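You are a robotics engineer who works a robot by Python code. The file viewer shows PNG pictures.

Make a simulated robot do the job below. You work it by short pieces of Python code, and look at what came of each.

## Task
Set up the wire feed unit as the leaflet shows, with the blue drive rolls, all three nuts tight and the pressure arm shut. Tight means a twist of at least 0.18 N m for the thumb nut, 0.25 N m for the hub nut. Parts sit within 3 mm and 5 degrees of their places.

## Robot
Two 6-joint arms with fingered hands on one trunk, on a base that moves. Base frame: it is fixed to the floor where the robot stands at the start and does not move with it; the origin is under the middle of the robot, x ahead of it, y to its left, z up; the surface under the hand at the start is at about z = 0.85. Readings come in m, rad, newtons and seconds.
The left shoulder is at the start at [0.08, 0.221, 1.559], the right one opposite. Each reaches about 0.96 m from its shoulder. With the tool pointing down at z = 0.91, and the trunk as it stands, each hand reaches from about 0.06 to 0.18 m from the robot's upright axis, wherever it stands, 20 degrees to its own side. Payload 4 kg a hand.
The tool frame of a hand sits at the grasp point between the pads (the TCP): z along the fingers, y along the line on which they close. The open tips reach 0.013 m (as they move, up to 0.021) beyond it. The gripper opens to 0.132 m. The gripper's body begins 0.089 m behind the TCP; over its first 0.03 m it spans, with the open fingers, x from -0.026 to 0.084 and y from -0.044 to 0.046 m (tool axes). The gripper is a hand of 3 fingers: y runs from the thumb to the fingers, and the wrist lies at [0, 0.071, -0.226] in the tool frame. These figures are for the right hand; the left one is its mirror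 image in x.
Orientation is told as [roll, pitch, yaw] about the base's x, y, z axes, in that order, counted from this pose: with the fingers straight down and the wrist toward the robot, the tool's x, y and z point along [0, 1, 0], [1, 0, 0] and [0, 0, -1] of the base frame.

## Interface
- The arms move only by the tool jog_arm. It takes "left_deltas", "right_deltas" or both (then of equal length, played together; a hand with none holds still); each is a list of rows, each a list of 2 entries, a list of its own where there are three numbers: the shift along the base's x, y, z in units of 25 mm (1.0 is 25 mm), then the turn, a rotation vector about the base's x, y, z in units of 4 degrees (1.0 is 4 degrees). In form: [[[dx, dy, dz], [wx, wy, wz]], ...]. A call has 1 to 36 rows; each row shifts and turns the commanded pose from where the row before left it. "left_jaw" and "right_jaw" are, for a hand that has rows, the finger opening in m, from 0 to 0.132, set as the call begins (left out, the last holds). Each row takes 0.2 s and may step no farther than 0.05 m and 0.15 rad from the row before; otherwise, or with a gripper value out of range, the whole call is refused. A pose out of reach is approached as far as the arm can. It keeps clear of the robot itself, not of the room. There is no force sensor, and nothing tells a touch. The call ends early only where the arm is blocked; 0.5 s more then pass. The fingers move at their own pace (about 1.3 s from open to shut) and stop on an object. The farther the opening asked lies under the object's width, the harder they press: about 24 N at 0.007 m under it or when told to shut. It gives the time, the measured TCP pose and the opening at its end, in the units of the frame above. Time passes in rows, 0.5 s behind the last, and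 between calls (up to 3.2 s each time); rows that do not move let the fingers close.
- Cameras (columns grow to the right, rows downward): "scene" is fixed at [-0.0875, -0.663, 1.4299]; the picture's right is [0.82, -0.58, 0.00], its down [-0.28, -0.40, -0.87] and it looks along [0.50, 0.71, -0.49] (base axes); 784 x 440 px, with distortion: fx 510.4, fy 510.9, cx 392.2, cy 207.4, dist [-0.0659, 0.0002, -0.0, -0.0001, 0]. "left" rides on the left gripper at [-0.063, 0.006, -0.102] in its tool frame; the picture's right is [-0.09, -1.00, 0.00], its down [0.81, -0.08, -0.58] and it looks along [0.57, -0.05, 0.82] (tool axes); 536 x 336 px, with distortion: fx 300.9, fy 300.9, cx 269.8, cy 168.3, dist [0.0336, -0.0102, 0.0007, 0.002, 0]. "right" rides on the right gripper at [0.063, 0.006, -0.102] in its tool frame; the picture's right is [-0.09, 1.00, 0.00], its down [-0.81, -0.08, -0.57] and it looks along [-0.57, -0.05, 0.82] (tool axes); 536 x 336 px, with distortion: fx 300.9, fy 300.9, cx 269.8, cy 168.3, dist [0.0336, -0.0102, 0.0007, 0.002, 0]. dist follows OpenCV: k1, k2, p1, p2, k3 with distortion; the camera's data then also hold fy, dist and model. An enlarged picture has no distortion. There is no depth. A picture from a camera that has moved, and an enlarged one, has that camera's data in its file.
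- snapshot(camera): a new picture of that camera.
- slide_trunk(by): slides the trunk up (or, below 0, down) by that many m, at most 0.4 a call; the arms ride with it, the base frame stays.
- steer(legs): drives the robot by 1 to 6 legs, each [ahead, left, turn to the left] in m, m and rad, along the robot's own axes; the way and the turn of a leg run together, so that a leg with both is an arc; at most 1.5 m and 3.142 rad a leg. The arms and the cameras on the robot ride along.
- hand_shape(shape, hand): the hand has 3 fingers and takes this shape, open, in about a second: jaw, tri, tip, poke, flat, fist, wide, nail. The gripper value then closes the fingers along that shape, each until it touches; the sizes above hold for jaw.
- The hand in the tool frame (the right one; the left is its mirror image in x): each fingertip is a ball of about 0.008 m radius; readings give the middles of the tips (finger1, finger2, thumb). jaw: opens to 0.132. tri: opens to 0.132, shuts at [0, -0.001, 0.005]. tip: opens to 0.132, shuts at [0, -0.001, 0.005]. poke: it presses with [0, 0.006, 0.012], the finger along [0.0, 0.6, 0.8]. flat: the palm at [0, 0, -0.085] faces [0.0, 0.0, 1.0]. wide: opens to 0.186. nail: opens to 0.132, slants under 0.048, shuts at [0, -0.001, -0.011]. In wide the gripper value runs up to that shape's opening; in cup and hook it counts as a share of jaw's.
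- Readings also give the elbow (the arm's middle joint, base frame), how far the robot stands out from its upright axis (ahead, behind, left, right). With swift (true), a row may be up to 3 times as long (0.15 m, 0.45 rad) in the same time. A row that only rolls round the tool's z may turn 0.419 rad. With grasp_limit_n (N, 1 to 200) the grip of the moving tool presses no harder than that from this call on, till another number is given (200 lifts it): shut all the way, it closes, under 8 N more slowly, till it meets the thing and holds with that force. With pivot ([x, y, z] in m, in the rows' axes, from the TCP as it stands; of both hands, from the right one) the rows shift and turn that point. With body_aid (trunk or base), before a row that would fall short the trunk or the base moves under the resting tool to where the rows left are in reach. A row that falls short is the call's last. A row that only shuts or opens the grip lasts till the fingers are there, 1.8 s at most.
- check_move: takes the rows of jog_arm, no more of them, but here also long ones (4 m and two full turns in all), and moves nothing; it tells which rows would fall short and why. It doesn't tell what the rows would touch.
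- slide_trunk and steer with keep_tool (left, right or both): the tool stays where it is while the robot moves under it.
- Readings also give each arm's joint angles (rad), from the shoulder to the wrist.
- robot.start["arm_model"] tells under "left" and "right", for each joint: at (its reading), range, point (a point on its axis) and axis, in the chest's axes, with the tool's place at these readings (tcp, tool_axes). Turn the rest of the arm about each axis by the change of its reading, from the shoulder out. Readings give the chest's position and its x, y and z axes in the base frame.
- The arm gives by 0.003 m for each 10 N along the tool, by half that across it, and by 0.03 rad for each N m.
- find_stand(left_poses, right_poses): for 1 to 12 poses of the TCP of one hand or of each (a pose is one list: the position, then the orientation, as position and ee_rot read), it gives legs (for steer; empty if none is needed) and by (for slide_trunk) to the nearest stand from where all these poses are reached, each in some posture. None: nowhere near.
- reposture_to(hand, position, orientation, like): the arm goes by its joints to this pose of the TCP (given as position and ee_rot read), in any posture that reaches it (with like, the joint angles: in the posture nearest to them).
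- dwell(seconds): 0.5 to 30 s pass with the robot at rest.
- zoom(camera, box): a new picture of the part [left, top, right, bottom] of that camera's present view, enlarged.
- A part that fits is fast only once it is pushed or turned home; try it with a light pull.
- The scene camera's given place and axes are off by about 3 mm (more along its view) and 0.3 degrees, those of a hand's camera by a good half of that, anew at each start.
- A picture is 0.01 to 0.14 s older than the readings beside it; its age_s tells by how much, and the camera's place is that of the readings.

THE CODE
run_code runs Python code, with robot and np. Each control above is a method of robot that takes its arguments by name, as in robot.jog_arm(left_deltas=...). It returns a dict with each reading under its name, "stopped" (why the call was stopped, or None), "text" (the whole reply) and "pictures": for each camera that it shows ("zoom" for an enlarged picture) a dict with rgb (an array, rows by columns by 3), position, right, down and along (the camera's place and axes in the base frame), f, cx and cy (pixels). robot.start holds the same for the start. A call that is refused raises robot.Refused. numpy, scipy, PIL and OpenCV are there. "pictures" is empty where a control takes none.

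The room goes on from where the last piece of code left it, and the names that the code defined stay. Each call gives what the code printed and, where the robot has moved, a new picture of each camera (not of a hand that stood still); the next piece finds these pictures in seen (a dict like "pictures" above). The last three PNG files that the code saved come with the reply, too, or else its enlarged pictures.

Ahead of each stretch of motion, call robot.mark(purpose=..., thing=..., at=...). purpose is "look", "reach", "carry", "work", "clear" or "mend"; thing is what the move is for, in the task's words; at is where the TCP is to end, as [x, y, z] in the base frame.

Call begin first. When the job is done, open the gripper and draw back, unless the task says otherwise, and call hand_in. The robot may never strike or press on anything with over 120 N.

Request:
begin()

```text
The code runs in /workdir/runs/start0.
time_s: 0.0
left_position: [0.4433, 0.5933, 0.9425]
left_ee_rot: [-0.002, 0.002, -0.001]
left_opening: 0.1319
left_shape: jaw
left_fingertips: [[-0.0122, 0.0738, 0.0053], [0.0118, 0.0748, 0.0058], [0.0001, -0.0752, 0.0044]]
left_joint angles: [0.714, 0.583, 0.0, 0.815, -0.464, -1.923, -0.757]
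left_elbow: [0.2611, 0.3761, 1.2641]
right_position: [0.6001, -0.2206, 0.9433]
right_ee_rot: [-0.001, 0.0, -0.001]
right_opening: 0.132
right_shape: jaw
right_fingertips: [[0.0118, 0.0741, 0.0049], [-0.0115, 0.0734, 0.0053], [-0.0004, -0.075, 0.0044]]
right_joint angles: [0.0, 0.679, 0.0, 0.646, 0.0, -2.021, 0.0]
right_elbow: [0.3468, -0.2193, 1.2918]
trunk travel left (down, up): [-0.811, 0.029]
robot x, y, heading: [-0.0008, -0.0034, 0.004]
stands out: [0.726, 0.29, 0.649, 0.291]
chest position: [0.0049, 0.0015, 1.558]
chest axes: [[1.0, 0.0, -0.0031], [0.0, 1.0, -0.001], [0.0031, 0.001, 1.0]]
at 0 s; pictures: scene, right, left
```

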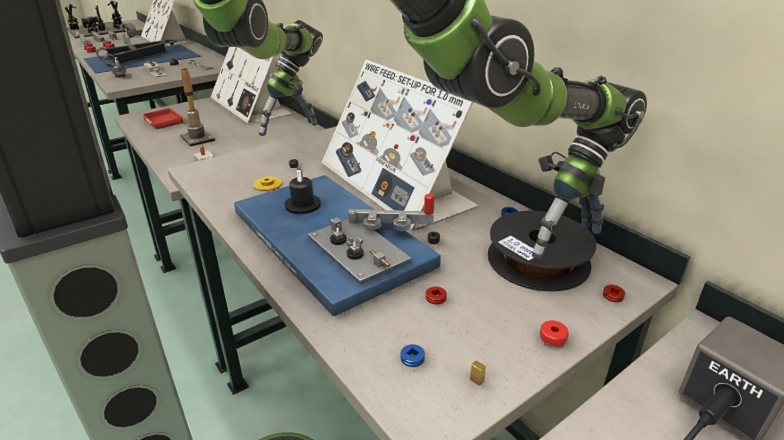

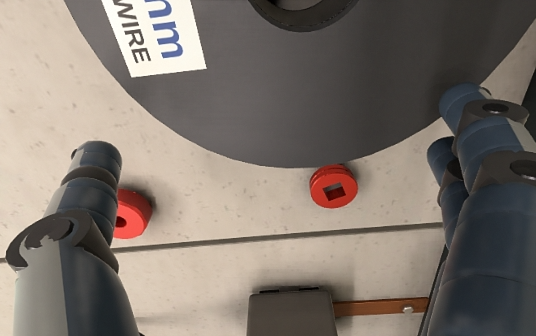

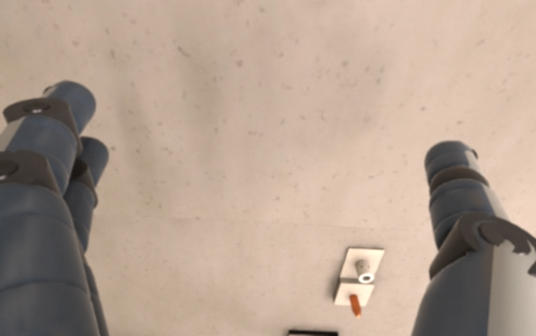

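```python
from PIL import Image
def Z(cam,box,name):
    r=robot.zoom(camera=cam,box=box)
    p=r['pictures']['zoom']
    Image.fromarray(p['rgb']).save(name)
    print(name,p['rgb'].shape,{k:v for k,v in p.items() if k!='rgb'})
    return p
z1=Z('scene',[320,50,480,140],'a.png')
z2=Z('scene',[315,125,475,215],'b.png')
z3=Z('scene',[295,190,455,280],'c.png')
print(robot.start.keys())
print(robot.start['arm_model'])
```

```text
a.png (443, 784, 3) {'position': array([-0.0875, -0.663 ,  1.4299]), 'right': array([ 0.8168, -0.577 ,  0.    ]), 'down': array([-0.2823, -0.3996, -0.8722]), 'along': array([ 0.5032,  0.7124, -0.4892]), 'f': 2479.7, 'cx': 353.5, 'cy': 770.6, 'age_s': 0.04}
b.png (443, 784, 3) {'position': array([-0.0875, -0.663 ,  1.4299]), 'right': array([ 0.8168, -0.577 ,  0.    ]), 'down': array([-0.2823, -0.3996, -0.8722]), 'along': array([ 0.5032,  0.7124, -0.4892]), 'f': 2492.2, 'cx': 378.1, 'cy': 404.6, 'age_s': 0.04}
c.png (443, 784, 3) {'position': array([-0.0875, -0.663 ,  1.4299]), 'right': array([ 0.8168, -0.577 ,  0.    ]), 'down': array([-0.2823, -0.3996, -0.8722]), 'along': array([ 0.5032,  0.7124, -0.4892]), 'f': 2493.5, 'cx': 476.6, 'cy': 86.3, 'age_s': 0.04}
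dict_keys(['stopped', 'text', 'time_s', 'left_position', 'left_ee_rot', 'left_opening', 'left_shape', 'left_fingertips', 'left_joint angles', 'left_elbow', 'right_position', 'right_ee_rot', 'right_opening', 'right_shape', 'right_fingertips', 'right_joint angles', 'right_elbow', 'trunk travel left (down, up)', 'robot x, y, heading', 'stands out', 'chest position', 'chest axes', 'pictures', 'arm_model'])
{'left': {'at': [0.71367, 0.58277, 0.0, 0.81472, -0.46338, -1.92318, -0.75712], 'range': [[-1.8675, 1.8675], [-1.15192, 2.16421], [0.0, 0.0], [0.03491, 2.56563], [-2.86234, 2.86234], [-2.00713, 2.00713], [-3.00197, 3.00197]], 'point': [[0.0748, 0.2191, 0.1042], [0.0751, 0.2192, 0.0006], [0.1222, 0.2599, -0.0931], [0.256, 0.3753, -0.2909], [0.3327, 0.4417, -0.3469], [0.506, 0.5917, -0.3863], [0.4613, 0.5917, -0.4401]], 'axis': [[-0.0031, -0.001, 1.0], [0.6546, -0.756, 0.0013], [0.0, 0.0, 0.0], [0.6546, -0.756, 0.0013], [-0.7452, -0.6449, 0.1695], [0.5286, -0.7263, -0.4394], [0.6388, -0.0006, 0.7694]], 'slides': [False, False, False, False, False, False, False], 'tcp': [0.4365, 0.5919, -0.6123], 'tool_axes': [[-0.0002, 1.0, 0.001], [1.0, 0.0002, 0.0052], [0.0052, 0.001, -1.0]]}, 'right': {'at': [0.0, 0.67876, 0.0, 0.64612, 0.0, -2.02109, 0.0], 'range': [[-1.8675, 1.8675], [-1.15192, 2.16421], [0.0, 0.0], [0.03491, 2.56563], [-2.86234, 2.86234], [-2.00713, 2.00713], [-3.00197, 3.00197]], 'point': [[0.0748, -0.2225, 0.1038], [0.0751, -0.2224, 0.0001], [0.1461, -0.2223, -0.0872], [0.3409, -0.2222, -0.2671], [0.4381, -0.2221, -0.3302], [0.6638, -0.2221, -0.3861], [0.6191, -0.222, -0.44]], 'axis': [[0.0031, 0.001, -1.0], [-0.0001, -1.0, -0.001], [0.0, 0.0, 0.0], [-0.0001, -1.0, -0.001], [0.9707, 0.0002, -0.2404], [0.0, -1.0, -0.0009], [-0.6389, 0.0008, -0.7693]], 'slides': [False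, False, False, False, False, False, False], 'tcp': [0.5942, -0.2218, -0.6121], 'tool_axes': [[0.0, 1.0, 0.001], [1.0, 0.0, 0.0051], [0.0051, 0.001, -1.0]]}}
at 0 s; pictures: a.png, b.png, c.png
```

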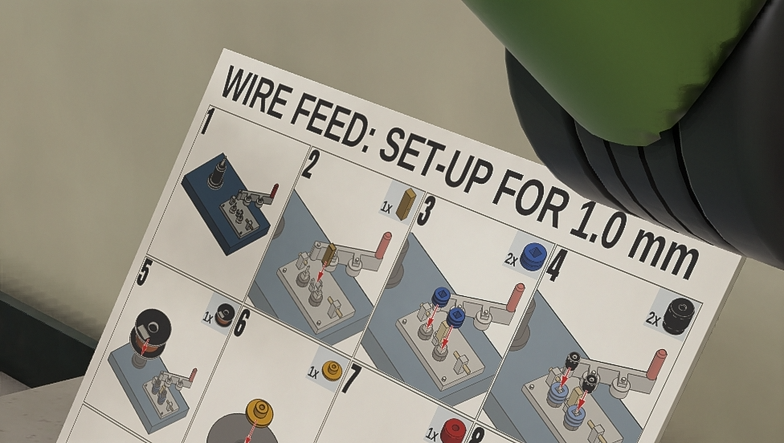

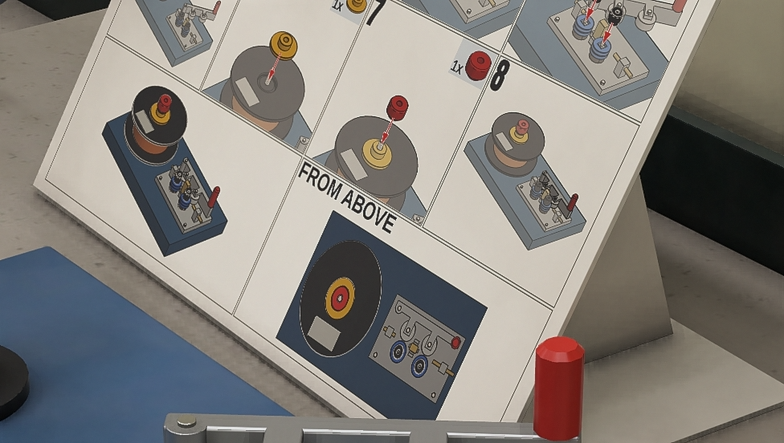

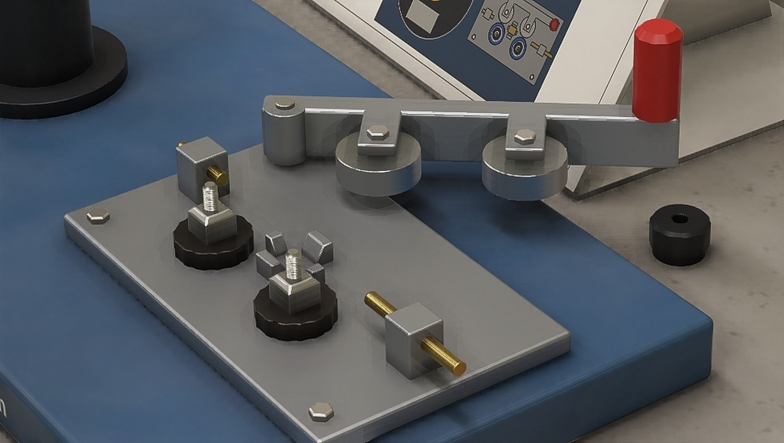

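```python
z1=Z('scene',[365,78,445,135],'a.png')
z2=Z('scene',[395,90,475,150],'b.png')
z3=Z('scene',[360,155,430,215],'c.png')
```

```text
a.png (443, 784, 3) {'position': array([-0.0875, -0.663 ,  1.4299]), 'right': array([ 0.8168, -0.577 ,  0.    ]), 'down': array([-0.2823, -0.3996, -0.8722]), 'along': array([ 0.5032,  0.7124, -0.4892]), 'f': 3933.9, 'cx': 292.6, 'cy': 1001.6, 'age_s': 0.04}
b.png (443, 784, 3) {'position': array([-0.0875, -0.663 ,  1.4299]), 'right': array([ 0.8168, -0.577 ,  0.    ]), 'down': array([-0.2823, -0.3996, -0.8722]), 'along': array([ 0.5032,  0.7124, -0.4892]), 'f': 3735.7, 'cx': 76.9, 'cy': 863.1, 'age_s': 0.04}
c.png (443, 784, 3) {'position': array([-0.0875, -0.663 ,  1.4299]), 'right': array([ 0.8168, -0.577 ,  0.    ]), 'down': array([-0.2823, -0.3996, -0.8722]), 'along': array([ 0.5032,  0.7124, -0.4892]), 'f': 3769.2, 'cx': 371.0, 'cy': 387.0, 'age_s': 0.04}
at 0 s; pictures: a.png, b.png, c.png
```

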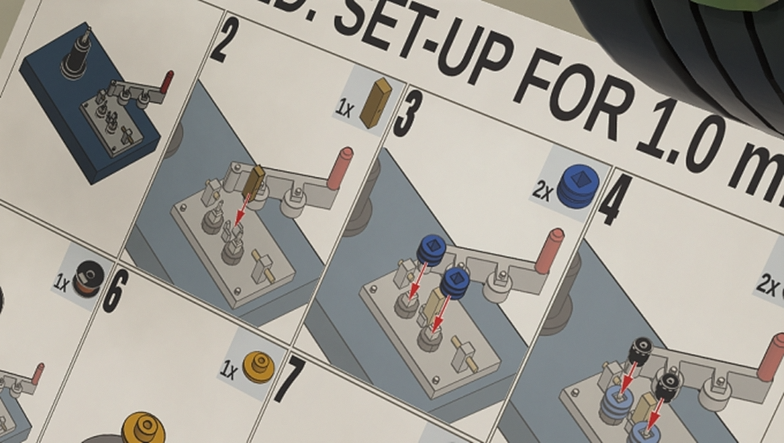

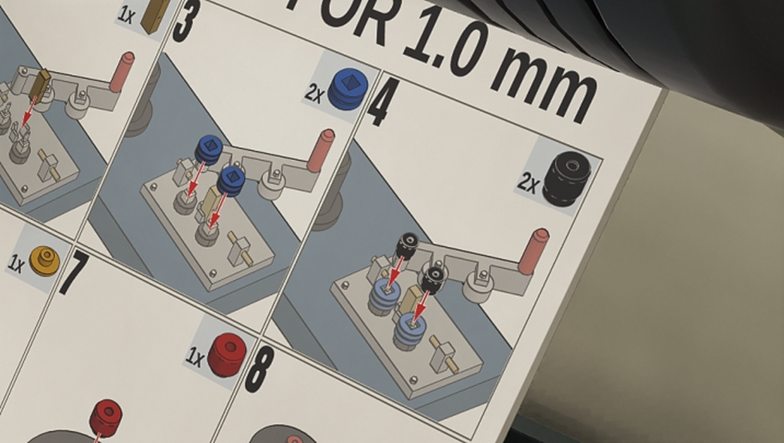

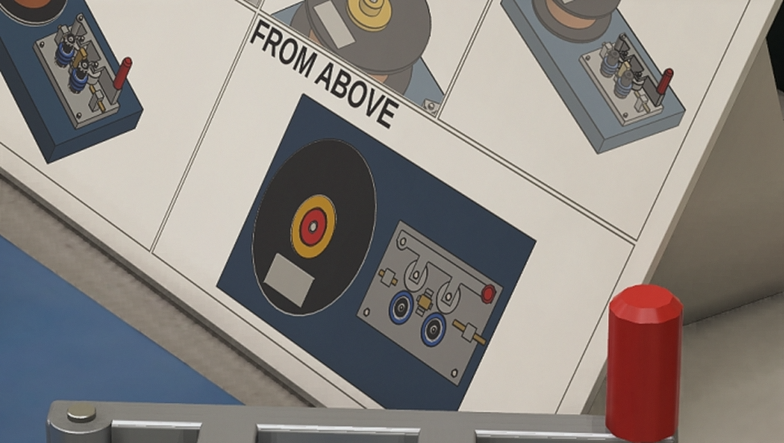

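```python
z1=Z('scene',[330,100,400,150],'a.png')
z2=Z('scene',[375,125,455,180],'b.png')
z3=Z('scene',[325,135,385,185],'c.png')
```

```text
a.png (443, 784, 3) {'position': array([-0.0875, -0.663 ,  1.4299]), 'right': array([ 0.8168, -0.577 ,  0.    ]), 'down': array([-0.2823, -0.3996, -0.8722]), 'along': array([ 0.5032,  0.7124, -0.4892]), 'f': 4494.8, 'cx': 632.6, 'cy': 948.3, 'age_s': 0.04}
b.png (443, 784, 3) {'position': array([-0.0875, -0.663 ,  1.4299]), 'right': array([ 0.8168, -0.577 ,  0.    ]), 'down': array([-0.2823, -0.3996, -0.8722]), 'along': array([ 0.5032,  0.7124, -0.4892]), 'f': 4100.2, 'cx': 208.0, 'cy': 663.2, 'age_s': 0.04}
c.png (443, 784, 3) {'position': array([-0.0875, -0.663 ,  1.4299]), 'right': array([ 0.8168, -0.577 ,  0.    ]), 'down': array([-0.2823, -0.3996, -0.8722]), 'along': array([ 0.5032,  0.7124, -0.4892]), 'f': 4510.9, 'cx': 721.5, 'cy': 640.8, 'age_s': 0.04}
at 0 s; pictures: a.png, b.png, c.png
```

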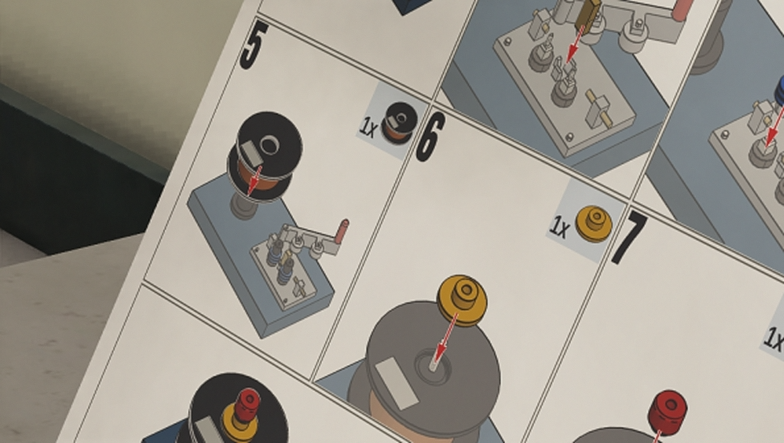

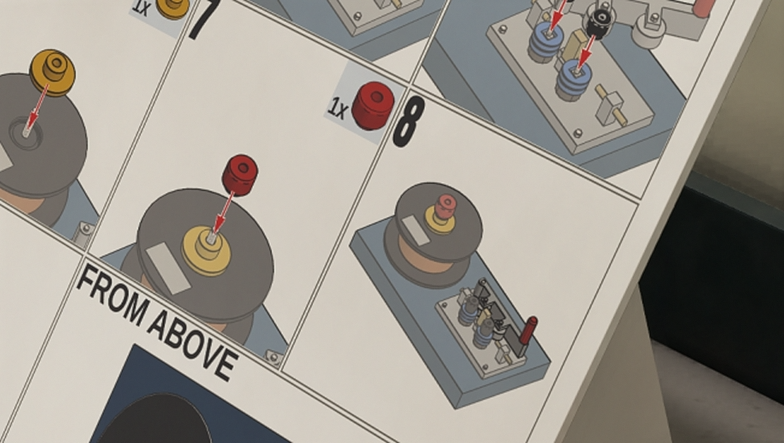

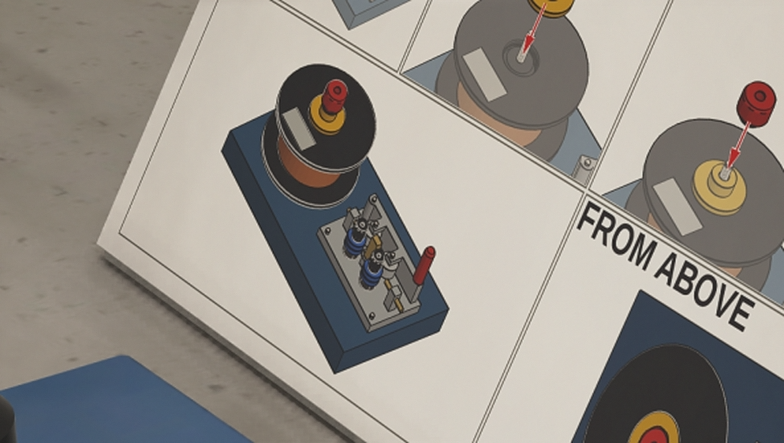

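```python
z1=Z('scene',[235,145,345,220],'a.png')
z2=Z('scene',[390,275,580,395],'b.png')
z3=Z('scene',[470,190,640,310],'c.png')
```

```text
a.png (443, 784, 3) {'position': array([-0.0875, -0.663 ,  1.4299]), 'right': array([ 0.8168, -0.577 ,  0.    ]), 'down': array([-0.2823, -0.3996, -0.8722]), 'along': array([ 0.5032,  0.7124, -0.4892]), 'f': 2998.3, 'cx': 995.6, 'cy': 369.0, 'age_s': 0.04}
b.png (443, 784, 3) {'position': array([-0.0875, -0.663 ,  1.4299]), 'right': array([ 0.8168, -0.577 ,  0.    ]), 'down': array([-0.2823, -0.3996, -0.8722]), 'along': array([ 0.5032,  0.7124, -0.4892]), 'f': 1833.9, 'cx': 52.2, 'cy': -242.9, 'age_s': 0.04}
c.png (443, 784, 3) {'position': array([-0.0875, -0.663 ,  1.4299]), 'right': array([ 0.8168, -0.577 ,  0.    ]), 'down': array([-0.2823, -0.3996, -0.8722]), 'along': array([ 0.5032,  0.7124, -0.4892]), 'f': 1852.8, 'cx': -208.1, 'cy': 64.1, 'age_s': 0.04}
at 0 s; pictures: a.png, b.png, c.png
```

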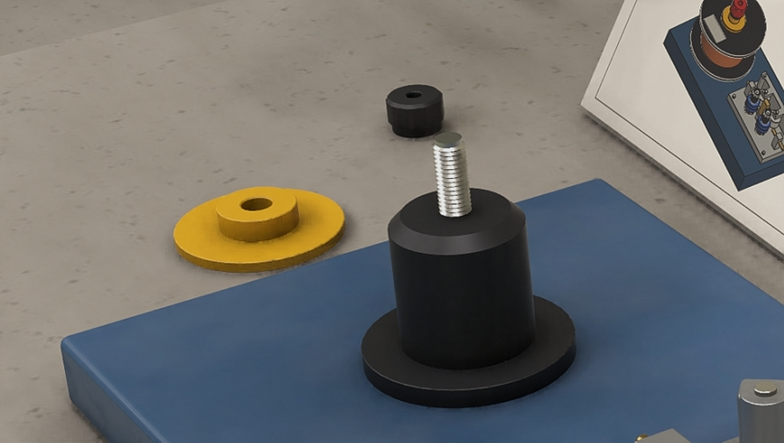

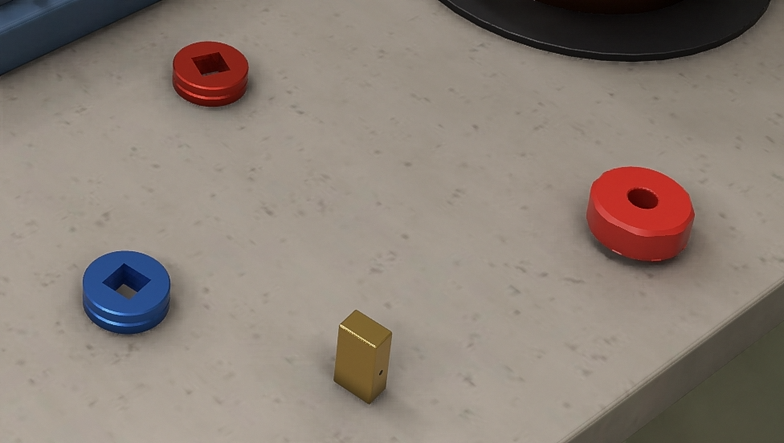

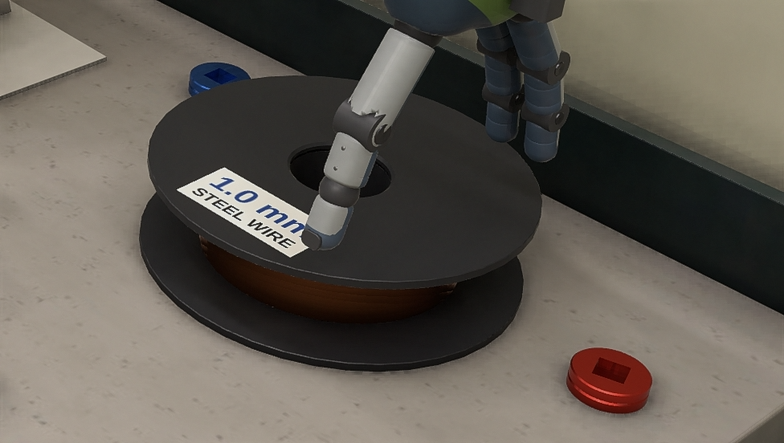

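```python
import cv2
def ray(p,u,v):
    d=p['along']+p['right']*(u-p['cx'])/p['f']+p['down']*(v-p['cy'])/p['f']
    return np.array(p['position']),d/np.linalg.norm(d)
def onz(p,u,v,z):
    o,d=ray(p,u,v); return o+d*(z-o[2])/d[2]
def proj(p,X):
    X=np.asarray(X,float)-p['position']
    a=X@p['along']
    return np.stack([p['cx']+p['f']*(X@p['right'])/a,p['cy']+p['f']*(X@p['down'])/a],-1)
np.set_printoptions(precision=4,suppress=True)
zA=Z('scene',[455,352,500,392],'a.png')
zB=Z('scene',[390,338,435,372],'b.png')
zC=Z('scene',[320,212,380,265],'c.png')
for k,p in robot.start['pictures'].items(): print(k,{a:b for a,b in p.items() if a!='rgb'})
```

```text
a.png (443, 784, 3) {'position': array([-0.0875, -0.663 ,  1.4299]), 'right': array([ 0.8168, -0.577 ,  0.    ]), 'down': array([-0.2823, -0.3996, -0.8722]), 'along': array([ 0.5032,  0.7124, -0.4892]), 'f': 5481.7, 'cx': -533.5, 'cy': -1561.7, 'age_s': 0.04}
b.png (443, 784, 3) {'position': array([-0.0875, -0.663 ,  1.4299]), 'right': array([ 0.8168, -0.577 ,  0.    ]), 'down': array([-0.2823, -0.3996, -0.8722]), 'along': array([ 0.5032,  0.7124, -0.4892]), 'f': 6532.7, 'cx': 130.0, 'cy': -1677.3, 'age_s': 0.04}
c.png (443, 784, 3) {'position': array([-0.0875, -0.663 ,  1.4299]), 'right': array([ 0.8168, -0.577 ,  0.    ]), 'down': array([-0.2823, -0.3996, -0.8722]), 'along': array([ 0.5032,  0.7124, -0.4892]), 'f': 4259.5, 'cx': 744.7, 'cy': -38.3, 'age_s': 0.04}
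scene {'position': array([-0.0875, -0.663 ,  1.4299]), 'right': array([ 0.8168, -0.577 ,  0.    ]), 'down': array([-0.2823, -0.3996, -0.8722]), 'along': array([ 0.5032,  0.7124, -0.4892]), 'f': 510.4, 'cx': 392.2, 'cy': 207.4, 'fy': 510.9, 'dist': array([-0.0659,  0.0002, -0.    , -0.0001,  0.    ]), 'model': 'radial', 'age_s': 0.04}
right {'position': array([ 0.6059, -0.1571,  1.0442]), 'right': array([ 0.9957, -0.0923, -0.0009]), 'down': array([-0.0749, -0.8142,  0.5757]), 'along': array([-0.0539, -0.5731, -0.8177]), 'f': 300.9, 'cx': 269.8, 'cy': 168.3, 'fy': 300.9, 'dist': array([ 0.0336, -0.0102,  0.0007,  0.002 ,  0.    ]), 'model': 'radial', 'age_s': 0.05}
left {'position': array([0.4483, 0.5304, 1.0448]), 'right': array([-0.9955, -0.0947,  0.0006]), 'down': array([-0.0772,  0.8153,  0.5739]), 'along': array([-0.0548,  0.5713, -0.8189]), 'f': 300.9, 'cx': 269.8, 'cy': 168.3, 'fy': 300.9, 'dist': array([ 0.0336, -0.0102,  0.0007,  0.002 ,  0.    ]), 'model': 'radial', 'age_s': 0.053}
at 0 s; pictures: a.png, b.png, c.png
```

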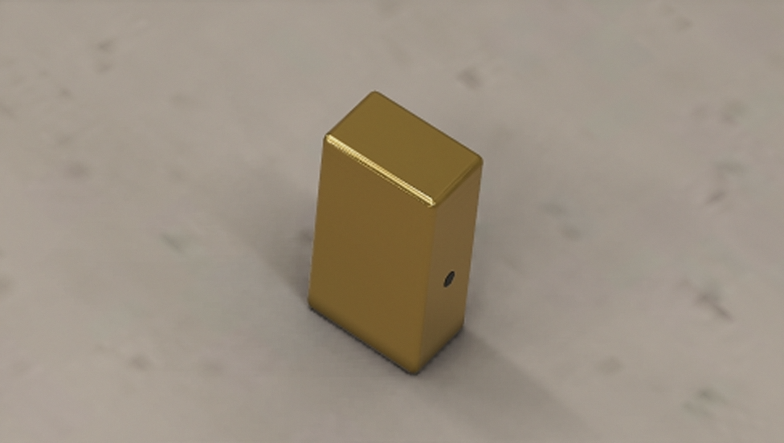

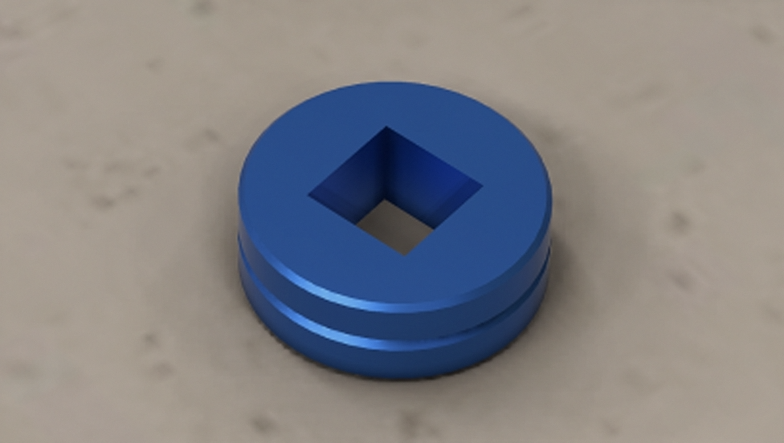

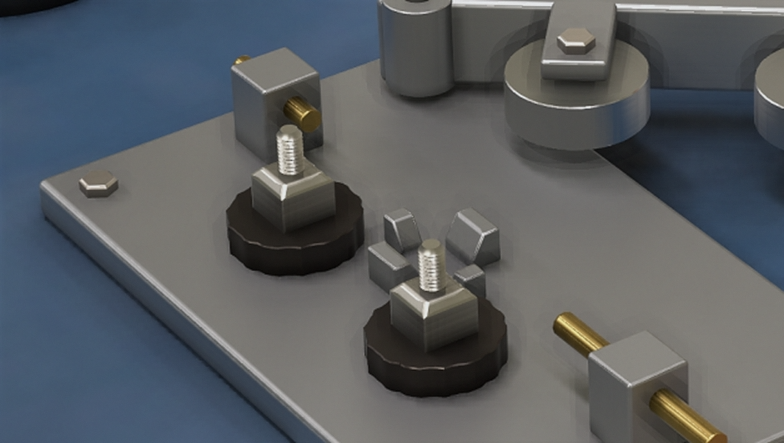

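```python
print('block bottom', [onz(zA,*q,0.85) for q in [(308,305),(415,377),(464,332)]])
for h in (0.028,0.03,0.032,0.034): print('block top',h,[onz(zA,*q,0.85+h) for q in [(324,138),(434,208),(484,159),(374,90)]])
for h in (0.012,0.014,0.016): print('roll hole',h,[onz(zB,*q,0.85+h) for q in [(308,194),(405,256),(483,186),(386,126)]], onz(zB,385,199,0.85))
zR=Z('right',[290,150,380,220],'a.png')
zS=Z('scene',[592,276,636,310],'b.png')
zT=Z('scene',[530,312,580,354],'c.png')
```

```text
block bottom [array([ 0.3052, -0.3032,  0.85  ]), array([ 0.3085, -0.3204,  0.85  ]), array([ 0.3191, -0.3187,  0.85  ])]
block top 0.028 [array([ 0.3073, -0.301 ,  0.878 ]), array([ 0.3108, -0.3182,  0.878 ]), array([ 0.3221, -0.3159,  0.878 ]), array([ 0.3186, -0.2986,  0.878 ])]
block top 0.03 [array([ 0.3059, -0.3023,  0.88  ]), array([ 0.3093, -0.3194,  0.88  ]), array([ 0.3206, -0.3172,  0.88  ]), array([ 0.3171, -0.3   ,  0.88  ])]
block top 0.032 [array([ 0.3045, -0.3036,  0.882 ]), array([ 0.3079, -0.3207,  0.882 ]), array([ 0.3191, -0.3184,  0.882 ]), array([ 0.3157, -0.3013,  0.882 ])]
block top 0.034 [array([ 0.303, -0.305,  0.884]), array([ 0.3064, -0.3219,  0.884 ]), array([ 0.3176, -0.3197,  0.884 ]), array([ 0.3142, -0.3026,  0.884 ])]
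roll hole 0.012 [array([ 0.2541, -0.2156,  0.862 ]), array([ 0.2575, -0.23  ,  0.862 ]), array([ 0.2717, -0.2265,  0.862 ]), array([ 0.2683, -0.2122,  0.862 ])] [ 0.2684 -0.2121  0.85  ]
roll hole 0.014 [array([ 0.2529, -0.2172,  0.864 ]), array([ 0.2563, -0.2315,  0.864 ]), array([ 0.2705, -0.228 ,  0.864 ]), array([ 0.267 , -0.2138,  0.864 ])] [ 0.2684 -0.2121  0.85  ]
roll hole 0.016 [array([ 0.2517, -0.2188,  0.866 ]), array([ 0.2551, -0.233 ,  0.866 ]), array([ 0.2692, -0.2296,  0.866 ]), array([ 0.2658, -0.2153,  0.866 ])] [ 0.2684 -0.2121  0.85  ]
a.png (332, 536, 3) {'position': array([ 0.6059, -0.1571,  1.0442]), 'right': array([ 0.9957, -0.0923, -0.0009]), 'down': array([-0.0749, -0.8142,  0.5757]), 'along': array([-0.0539, -0.5731, -0.8177]), 'f': 1427.3, 'cx': -39.6, 'cy': 86.8, 'age_s': 0.05}
b.png (443, 784, 3) {'position': array([-0.0875, -0.663 ,  1.4299]), 'right': array([ 0.8168, -0.577 ,  0.    ]), 'down': array([-0.2823, -0.3996, -0.8722]), 'along': array([ 0.5032,  0.7124, -0.4892]), 'f': 6449.1, 'cx': -2455.1, 'cy': -876.7, 'age_s': 0.04}
c.png (443, 784, 3) {'position': array([-0.0875, -0.663 ,  1.4299]), 'right': array([ 0.8168, -0.577 ,  0.    ]), 'down': array([-0.2823, -0.3996, -0.8722]), 'along': array([ 0.5032,  0.7124, -0.4892]), 'f': 5220.7, 'cx': -1293.1, 'cy': -1077.0, 'age_s': 0.04}
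at 0 s; pictures: a.png, b.png, c.png
```

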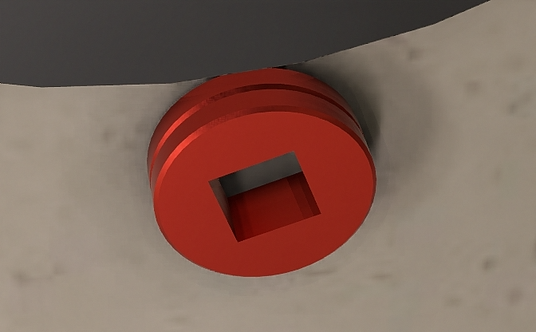

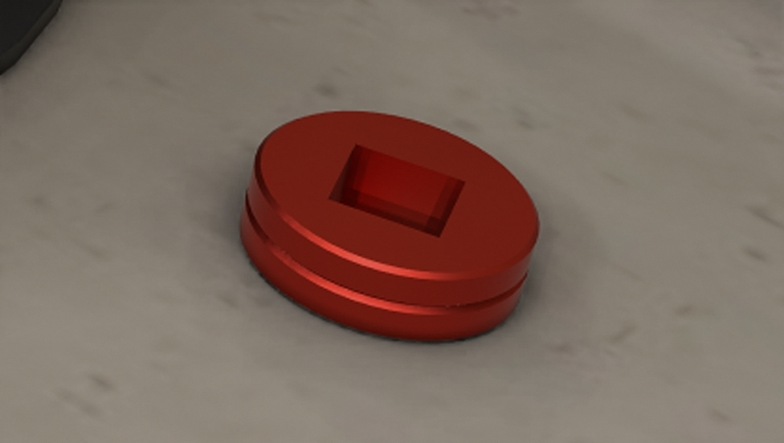

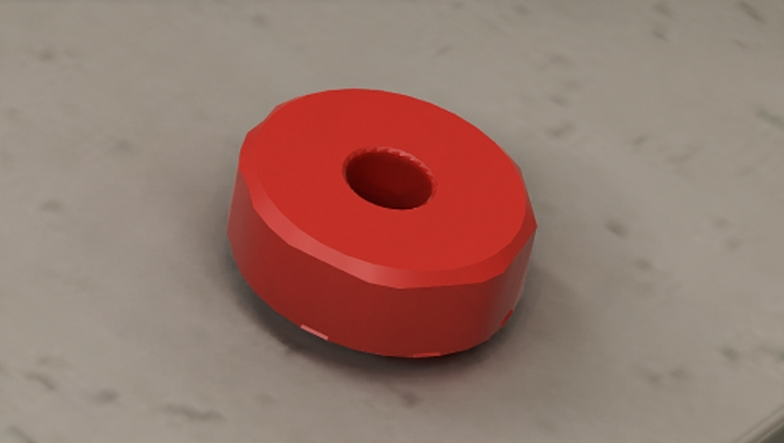

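```python
def tri(obs):
    A=np.zeros((3,3));b=np.zeros(3);R=[]
    for p,u,v in obs:
        o,d=ray(p,u,v);M=np.eye(3)-np.outer(d,d);A+=M;b+=M@o;R.append((o,M))
    X=np.linalg.solve(A,b)
    return X,[round(float(np.linalg.norm(M@(X-o)))*1000,2) for o,M in R]
S=[(329,198),(356,144),(466,182),(440,237)]
Rr=[(208,181),(294,152),(321,214),(238,242)]
for s,r in zip(S,Rr): print(tri([(zS,*s),(zR,*r)]))
zD=Z('scene',[495,198,525,224],'a.png')
zE=Z('scene',[420,224,448,250],'b.png')
zF=Z('scene',[275,152,327,217],'c.png')
```

```text
(array([ 0.6335, -0.3081,  0.8627]), [1.45, 1.45])
(array([ 0.6472, -0.3032,  0.8627]), [1.35, 1.35])
(array([ 0.6523, -0.317 ,  0.8625]), [1.42, 1.42])
(array([ 0.6386, -0.322 ,  0.8626]), [1.42, 1.42])
a.png (443, 784, 3) {'position': array([-0.0875, -0.663 ,  1.4299]), 'right': array([ 0.8168, -0.577 ,  0.    ]), 'down': array([-0.2823, -0.3996, -0.8722]), 'along': array([ 0.5032,  0.7124, -0.4892]), 'f': 7309.0, 'cx': -1302.1, 'cy': 169.6, 'age_s': 0.04}
b.png (443, 784, 3) {'position': array([-0.0875, -0.663 ,  1.4299]), 'right': array([ 0.8168, -0.577 ,  0.    ]), 'down': array([-0.2823, -0.3996, -0.8722]), 'along': array([ 0.5032,  0.7124, -0.4892]), 'f': 7309.0, 'cx': -207.7, 'cy': -202.5, 'age_s': 0.04}
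c.png (443, 784, 3) {'position': array([-0.0875, -0.663 ,  1.4299]), 'right': array([ 0.8168, -0.577 ,  0.    ]), 'down': array([-0.2823, -0.3996, -0.8722]), 'along': array([ 0.5032,  0.7124, -0.4892]), 'f': 3473.3, 'cx': 1014.3, 'cy': 377.9, 'age_s': 0.04}
at 0 s; pictures: a.png, b.png, c.png
```

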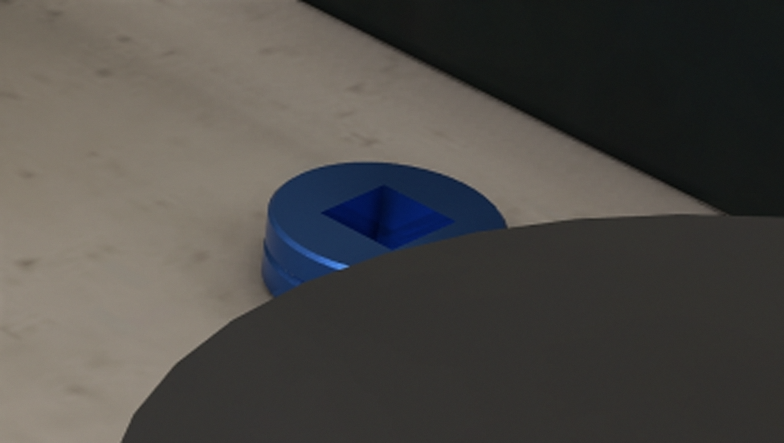

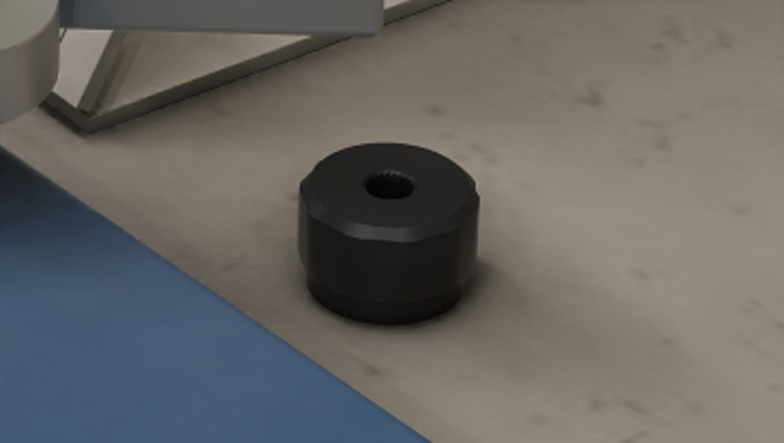

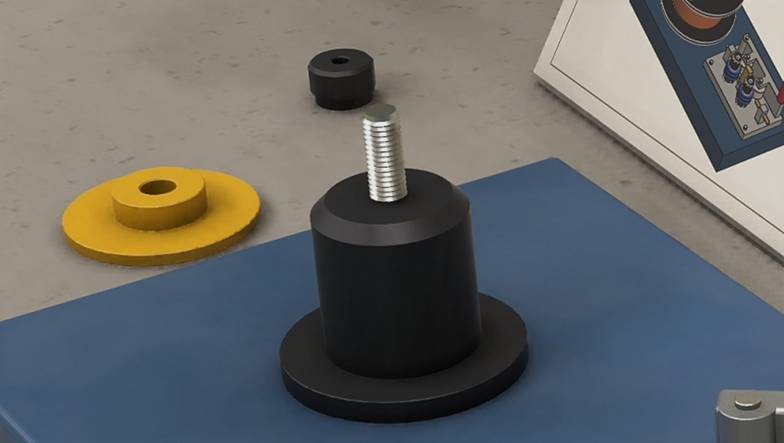

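```python
zG=Z('scene',[300,215,450,325],'a.png')
zH=Z('scene',[480,200,605,300],'b.png')
zI=Z('scene',[345,185,445,240],'c.png')
print('blue2',[onz(zD,*q,0.862) for q in [(321,212),(384,185),(456,221),(392,250)]])
for h in (0.016,0.018,0.02):
  print('nut1',h,onz(zE,390,186,0.85+h),onz(zE,387,286,0.85), np.linalg.norm(onz(zE,298,200,0.85+h)-onz(zE,480,200,0.85+h)))
  print('nut2',h,onz(zF,341,61,0.85+h),onz(zF,344,95,0.85))
print('washer',onz(zF,157,187,0.865),onz(zF,162,220,0.85),np.linalg.norm(onz(zF,62,222,0.853)-onz(zF,260,205,0.853)))
for h in (0.02,0.024,0.028): print('hubnut',h,onz(zT,390,178,0.85+h),np.linalg.norm(onz(zT,238,160,0.85+h)-onz(zT,536,226,0.85+h)))
```

```text
a.png (443, 784, 3) {'position': array([-0.0875, -0.663 ,  1.4299]), 'right': array([ 0.8168, -0.577 ,  0.    ]), 'down': array([-0.2823, -0.3996, -0.8722]), 'along': array([ 0.5032,  0.7124, -0.4892]), 'f': 2046.8, 'cx': 461.4, 'cy': -30.7, 'age_s': 0.04}
b.png (443, 784, 3) {'position': array([-0.0875, -0.663 ,  1.4299]), 'right': array([ 0.8168, -0.577 ,  0.    ]), 'down': array([-0.2823, -0.3996, -0.8722]), 'along': array([ 0.5032,  0.7124, -0.4892]), 'f': 2235.4, 'cx': -273.4, 'cy': 32.5, 'age_s': 0.04}
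c.png (443, 784, 3) {'position': array([-0.0875, -0.663 ,  1.4299]), 'right': array([ 0.8168, -0.577 ,  0.    ]), 'down': array([-0.2823, -0.3996, -0.8722]), 'along': array([ 0.5032,  0.7124, -0.4892]), 'f': 3998.6, 'cx': 369.7, 'cy': 181.8, 'age_s': 0.04}
blue2 [array([0.6972, 0.0057, 0.862 ]), array([0.7117, 0.006 , 0.862 ]), array([ 0.7124, -0.0086,  0.862 ]), array([ 0.6974, -0.0092,  0.862 ])]
nut1 0.016 [0.4969 0.0151 0.866 ] [0.4959 0.0136 0.85  ] 0.02613810239059219
nut2 0.016 [0.4227 0.5219 0.866 ] [0.4236 0.5245 0.85  ]
nut1 0.018 [0.4948 0.0126 0.868 ] [0.4959 0.0136 0.85  ] 0.02604539764723135
nut2 0.018 [0.4209 0.5177 0.868 ] [0.4236 0.5245 0.85  ]
nut1 0.02 [0.4927 0.0102 0.87  ] [0.4959 0.0136 0.85  ] 0.02595269290387051
nut2 0.02 [0.4191 0.5135 0.87  ] [0.4236 0.5245 0.85  ]
washer [0.3185 0.4594 0.865 ] [0.3196 0.462  0.85  ] 0.0718037569544668
hubnut 0.02 [ 0.4722 -0.3182  0.87  ] 0.043955426061544775
hubnut 0.024 [ 0.4682 -0.3207  0.874 ] 0.04364140265692577
hubnut 0.028 [ 0.4642 -0.3232  0.878 ] 0.04332737925230675
at 0 s; pictures: a.png, b.png, c.png
```

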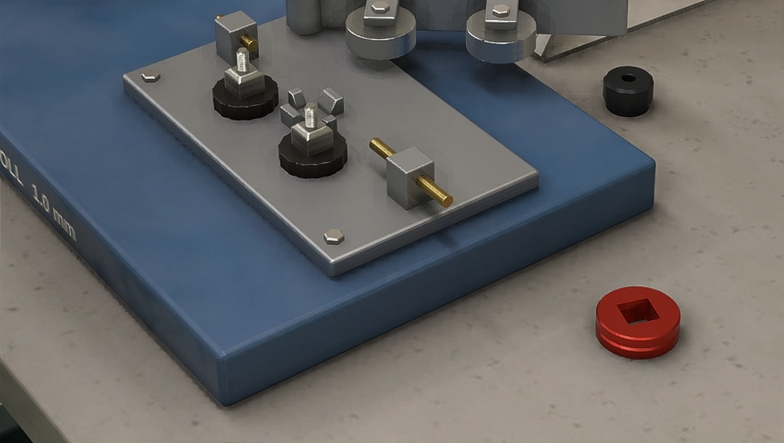

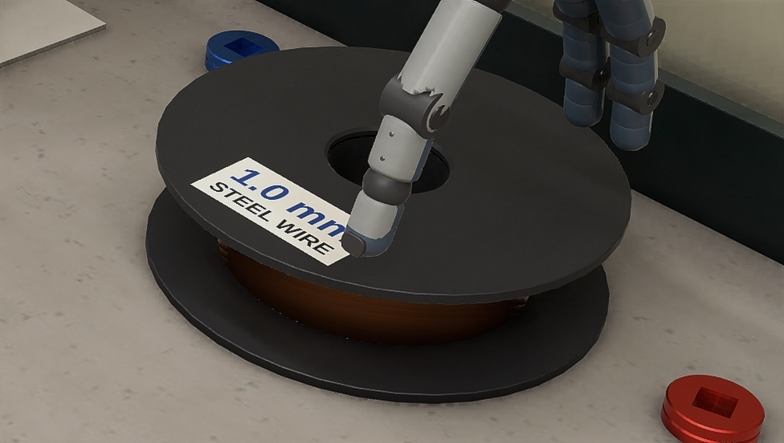

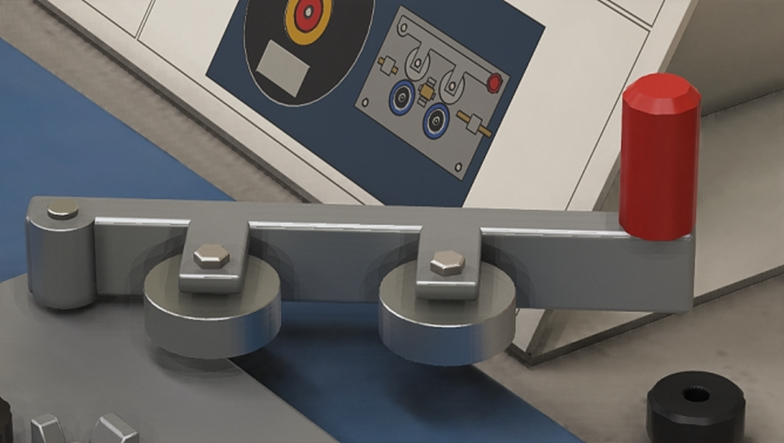

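```python
def vert(p,bot,top,z0):
    B=onz(p,*bot,z0);o,d=ray(p,*top)
    t=((B-o)[:2]@d[:2])/(d[:2]@d[:2]);X=o+d*t
    return B,X
print('slab',vert(zG,(227,406),(221,355),0.85),vert(zG,(654,207),(655,160),0.85))
zs=0.88
print('slab far',onz(zF,553,157,zs))
print('plate',vert(zG,(333,277),(332,262),zs),vert(zG,(538,187),(538,173),zs),vert(zG,(123,90),(123,76),zs))
from scipy.optimize import least_squares
def fitcirc(p,pts,z=None,r=None):
    def f(q):
        zz=z if z is not None else q[2]; rr=r if r is not None else q[2]
        P=np.array([onz(p,u,v,zz) for u,v in pts]);return np.linalg.norm(P[:,:2]-q[:2],axis=1)-rr
    P=np.array([onz(p,u,v,z if z is not None else 0.9) for u,v in pts])
    q0=[*P[:,:2].mean(0), 0.02 if z is not None else 0.9]
    s=least_squares(f,q0);return s.x,np.abs(s.fun).max()
print('spool bottom',fitcirc(zH,[(146,240),(200,335),(300,385),(420,401),(530,386),(595,340),(609,295)],z=0.85))
for z in (0.895,0.9,0.905,0.91): print('spool top',z,fitcirc(zH,[(156,140),(200,80),(330,47),(500,78),(600,140),(631,198),(560,281),(450,295),(300,268),(200,213)],z=z),fitcirc(zH,[(327,152),(345,133),(370,130),(447,165),(438,189),(360,185)],z=z))
print('hub flange',fitcirc(zF,[(280,372),(320,410),(390,422),(470,411),(520,380)],z=zs))
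```

```text
slab (array([ 0.2126, -0.0677,  0.85  ]), array([ 0.2117, -0.0673,  0.8776])) (array([ 0.45  , -0.0623,  0.85  ]), array([ 0.4494, -0.0618,  0.8772]))
slab far [0.4357 0.3696 0.88  ]
plate (array([ 0.2755, -0.0526,  0.88  ]), array([ 0.2754, -0.0525,  0.8881])) (array([ 0.3885, -0.0504,  0.88  ]), array([ 0.3884, -0.0503,  0.8878])) (array([0.27  , 0.1347, 0.88  ]), array([0.2706, 0.1344, 0.8881]))
spool bottom (array([ 0.6234, -0.1564,  0.1004]), np.float64(0.0016171390031912286))
spool top 0.895 (array([ 0.6361, -0.1487,  0.1012]), np.float64(0.0011361641023149571)) (array([ 0.635 , -0.1486,  0.0264]), np.float64(0.0011571591580909063))
spool top 0.9 (array([ 0.6293, -0.1535,  0.1002]), np.float64(0.0011255437610228625)) (array([ 0.6282, -0.1534,  0.0262]), np.float64(0.001146342563648945))
spool top 0.905 (array([ 0.6226, -0.1583,  0.0993]), np.float64(0.0011149234201221492)) (array([ 0.6215, -0.1582,  0.0259]), np.float64(0.0011355259692754048))
spool top 0.91 (array([ 0.6158, -0.1632,  0.0983]), np.float64(0.0011043030787433045)) (array([ 0.6147, -0.163 ,  0.0257]), np.float64(0.0011247093750027769))
hub flange (array([0.3236, 0.262 , 0.041 ]), np.float64(0.0008787474430789338))
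at 0 s; pictures: none, as the robot has not moved
```

```python
zJ=Z('scene',[322,212,372,250],'a.png')
zK=Z('scene',[335,228,385,266],'b.png')
zL=Z('right',[200,0,420,120],'c.png')
```

```text
a.png (443, 784, 3) {'position': array([-0.0875, -0.663 ,  1.4299]), 'right': array([ 0.8168, -0.577 ,  0.    ]), 'down': array([-0.2823, -0.3996, -0.8722]), 'along': array([ 0.5032,  0.7124, -0.4892]), 'f': 5947.2, 'cx': 919.0, 'cy': -53.4, 'age_s': 0.04}
b.png (443, 784, 3) {'position': array([-0.0875, -0.663 ,  1.4299]), 'right': array([ 0.8168, -0.577 ,  0.    ]), 'down': array([-0.2823, -0.3996, -0.8722]), 'along': array([ 0.5032,  0.7124, -0.4892]), 'f': 5947.2, 'cx': 767.4, 'cy': -239.6, 'age_s': 0.04}
c.png (332, 536, 3) {'position': array([ 0.6059, -0.1571,  1.0442]), 'right': array([ 0.9957, -0.0923, -0.0009]), 'down': array([-0.0749, -0.8142,  0.5757]), 'along': array([-0.0539, -0.5731, -0.8177]), 'f': 739.0, 'cx': 171.1, 'cy': 412.0, 'age_s': 0.05}
at 0 s; pictures: a.png, b.png, c.png
```

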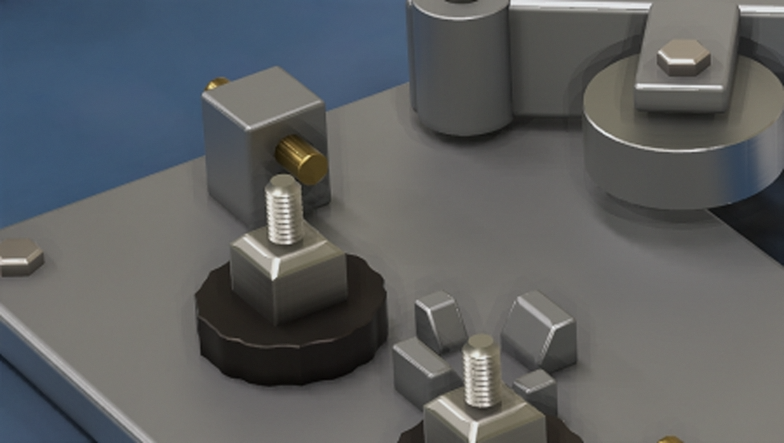

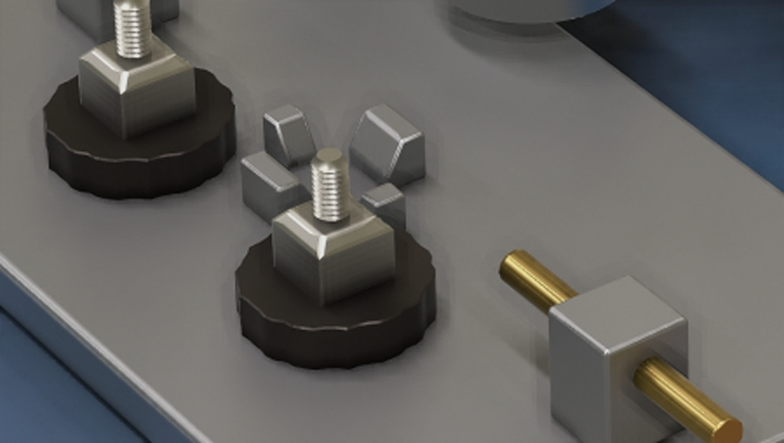

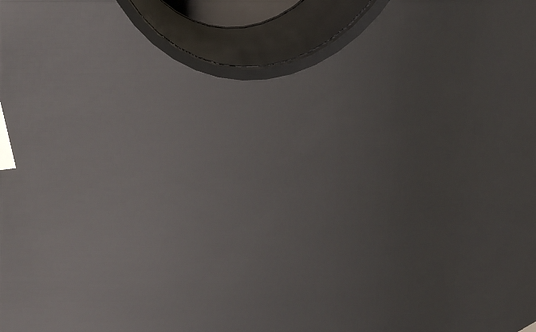

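```python
zp=0.886
g2=fitcirc(zK,[(238,315),(255,346),(290,364),(335,370),(385,359),(420,338),(437,312)],z=zp);print('gear near',g2)
g1=fitcirc(zJ,[(198,335),(218,366),(250,380),(295,385),(345,373),(375,350),(388,325)],z=zp);print('gear far',g1)
def hz(p,xy,u,v):
    o,d=ray(p,u,v);t=((np.array(xy[:2])-o[:2])@d[:2])/(d[:2]@d[:2]);return o+d*t
print('stud top',hz(zK,g2[0],329,157),hz(zJ,g1[0],282,183),'stud bot',hz(zK,g2[0],332,216))
print('gear top',vert(zK,(335,370),(334,329),zp))
zg=0.894
print('square bot',[onz(zK,*q,zg) for q in [(276,269),(323,305),(395,275)]],vert(zK,(323,305),(321,258),zg))
print('square far',[onz(zJ,*q,zg) for q in [(233,291),(275,323),(347,297)]])
print('lugs',[onz(zK,*q,zp) for q in [(243,197),(426,175),(389,191),(352,165)]],vert(zK,(243,197),(242,162),zp),vert(zK,(426,175),(425,136),zp))
zl=0.894
print('lug tops',[onz(zK,*q,zl) for q in [(242,161),(261,151),(297,177),(279,189),(263,113),(286,103),(302,115),(278,124),(368,110),(386,103),(425,135),(404,142),(361,194),(386,183),(403,195),(380,207)]])
print('pivot',onz(zJ,465,115,zp))
print('hub',fitcirc(zF,[(280,372),(320,410),(390,422),(470,411),(520,380)],z=0.878))
h=fitcirc(zF,[(280,372),(320,410),(390,422),(470,411),(520,380)],z=0.878)[0]
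print(hz(zF,h,380,112),hz(zF,h,389,195),hz(zF,h,390,212),hz(zF,h,403,348))
```

```text
gear near (array([0.3112, 0.0212, 0.0158]), np.float64(0.00033645424357961126))
gear far (array([0.31  , 0.0817, 0.0157]), np.float64(0.0004844282631503039))
stud top [0.3111 0.0213 0.9156] [0.3098 0.0818 0.9153] stud bot [0.3111 0.0213 0.9044]
gear top (array([0.3025, 0.0076, 0.886 ]), array([0.3026, 0.0075, 0.8938]))
square bot [array([0.3037, 0.027 , 0.894 ]), array([0.3045, 0.014 , 0.894 ]), array([0.3183, 0.0146, 0.894 ])] (array([0.3045, 0.014 , 0.894 ]), array([0.3046, 0.014 , 0.903 ]))
square far [array([0.3024, 0.0875, 0.894 ]), array([0.3032, 0.0749, 0.894 ]), array([0.317 , 0.0749, 0.894 ])]
lugs [array([0.316 , 0.0586, 0.886 ]), array([0.3443, 0.0467, 0.886 ]), array([0.3367, 0.0462, 0.886 ]), array([0.3358, 0.0564, 0.886 ])] (array([0.316 , 0.0586, 0.886 ]), array([0.3161, 0.0585, 0.8929])) (array([0.3443, 0.0467, 0.886 ]), array([0.3443, 0.0467, 0.8937]))
lug tops [array([0.3155, 0.0573, 0.894 ]), array([0.3196, 0.058 , 0.894 ]), array([0.3204, 0.0479, 0.894 ]), array([0.3161, 0.0466, 0.894 ]), array([0.3258, 0.0678, 0.894 ]), array([0.3306, 0.0682, 0.894 ]), array([0.3308, 0.0635, 0.894 ]), array([0.3261, 0.0635, 0.894 ]), array([0.3406, 0.0585, 0.894 ]), array([0.3442, 0.0586, 0.894 ]), array([0.3443, 0.0465, 0.894 ]), array([0.3403, 0.0467, 0.894 ]), array([0.3263, 0.0376, 0.894 ]), array([0.3313, 0.038 , 0.894 ]), array([0.3317, 0.0334, 0.894 ]), array([0.3268, 0.0326, 0.894 ])]
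pivot [0.3706 0.1256 0.886 ]
hub (array([0.3251, 0.2654, 0.0411]), np.float64(0.0008819434693887532))
[0.3238 0.2659 0.9674] [0.3241 0.2658 0.9382] [0.3239 0.2659 0.9321] [0.3238 0.266  0.8825]
at 0 s; pictures: none, as the robot has not moved
```

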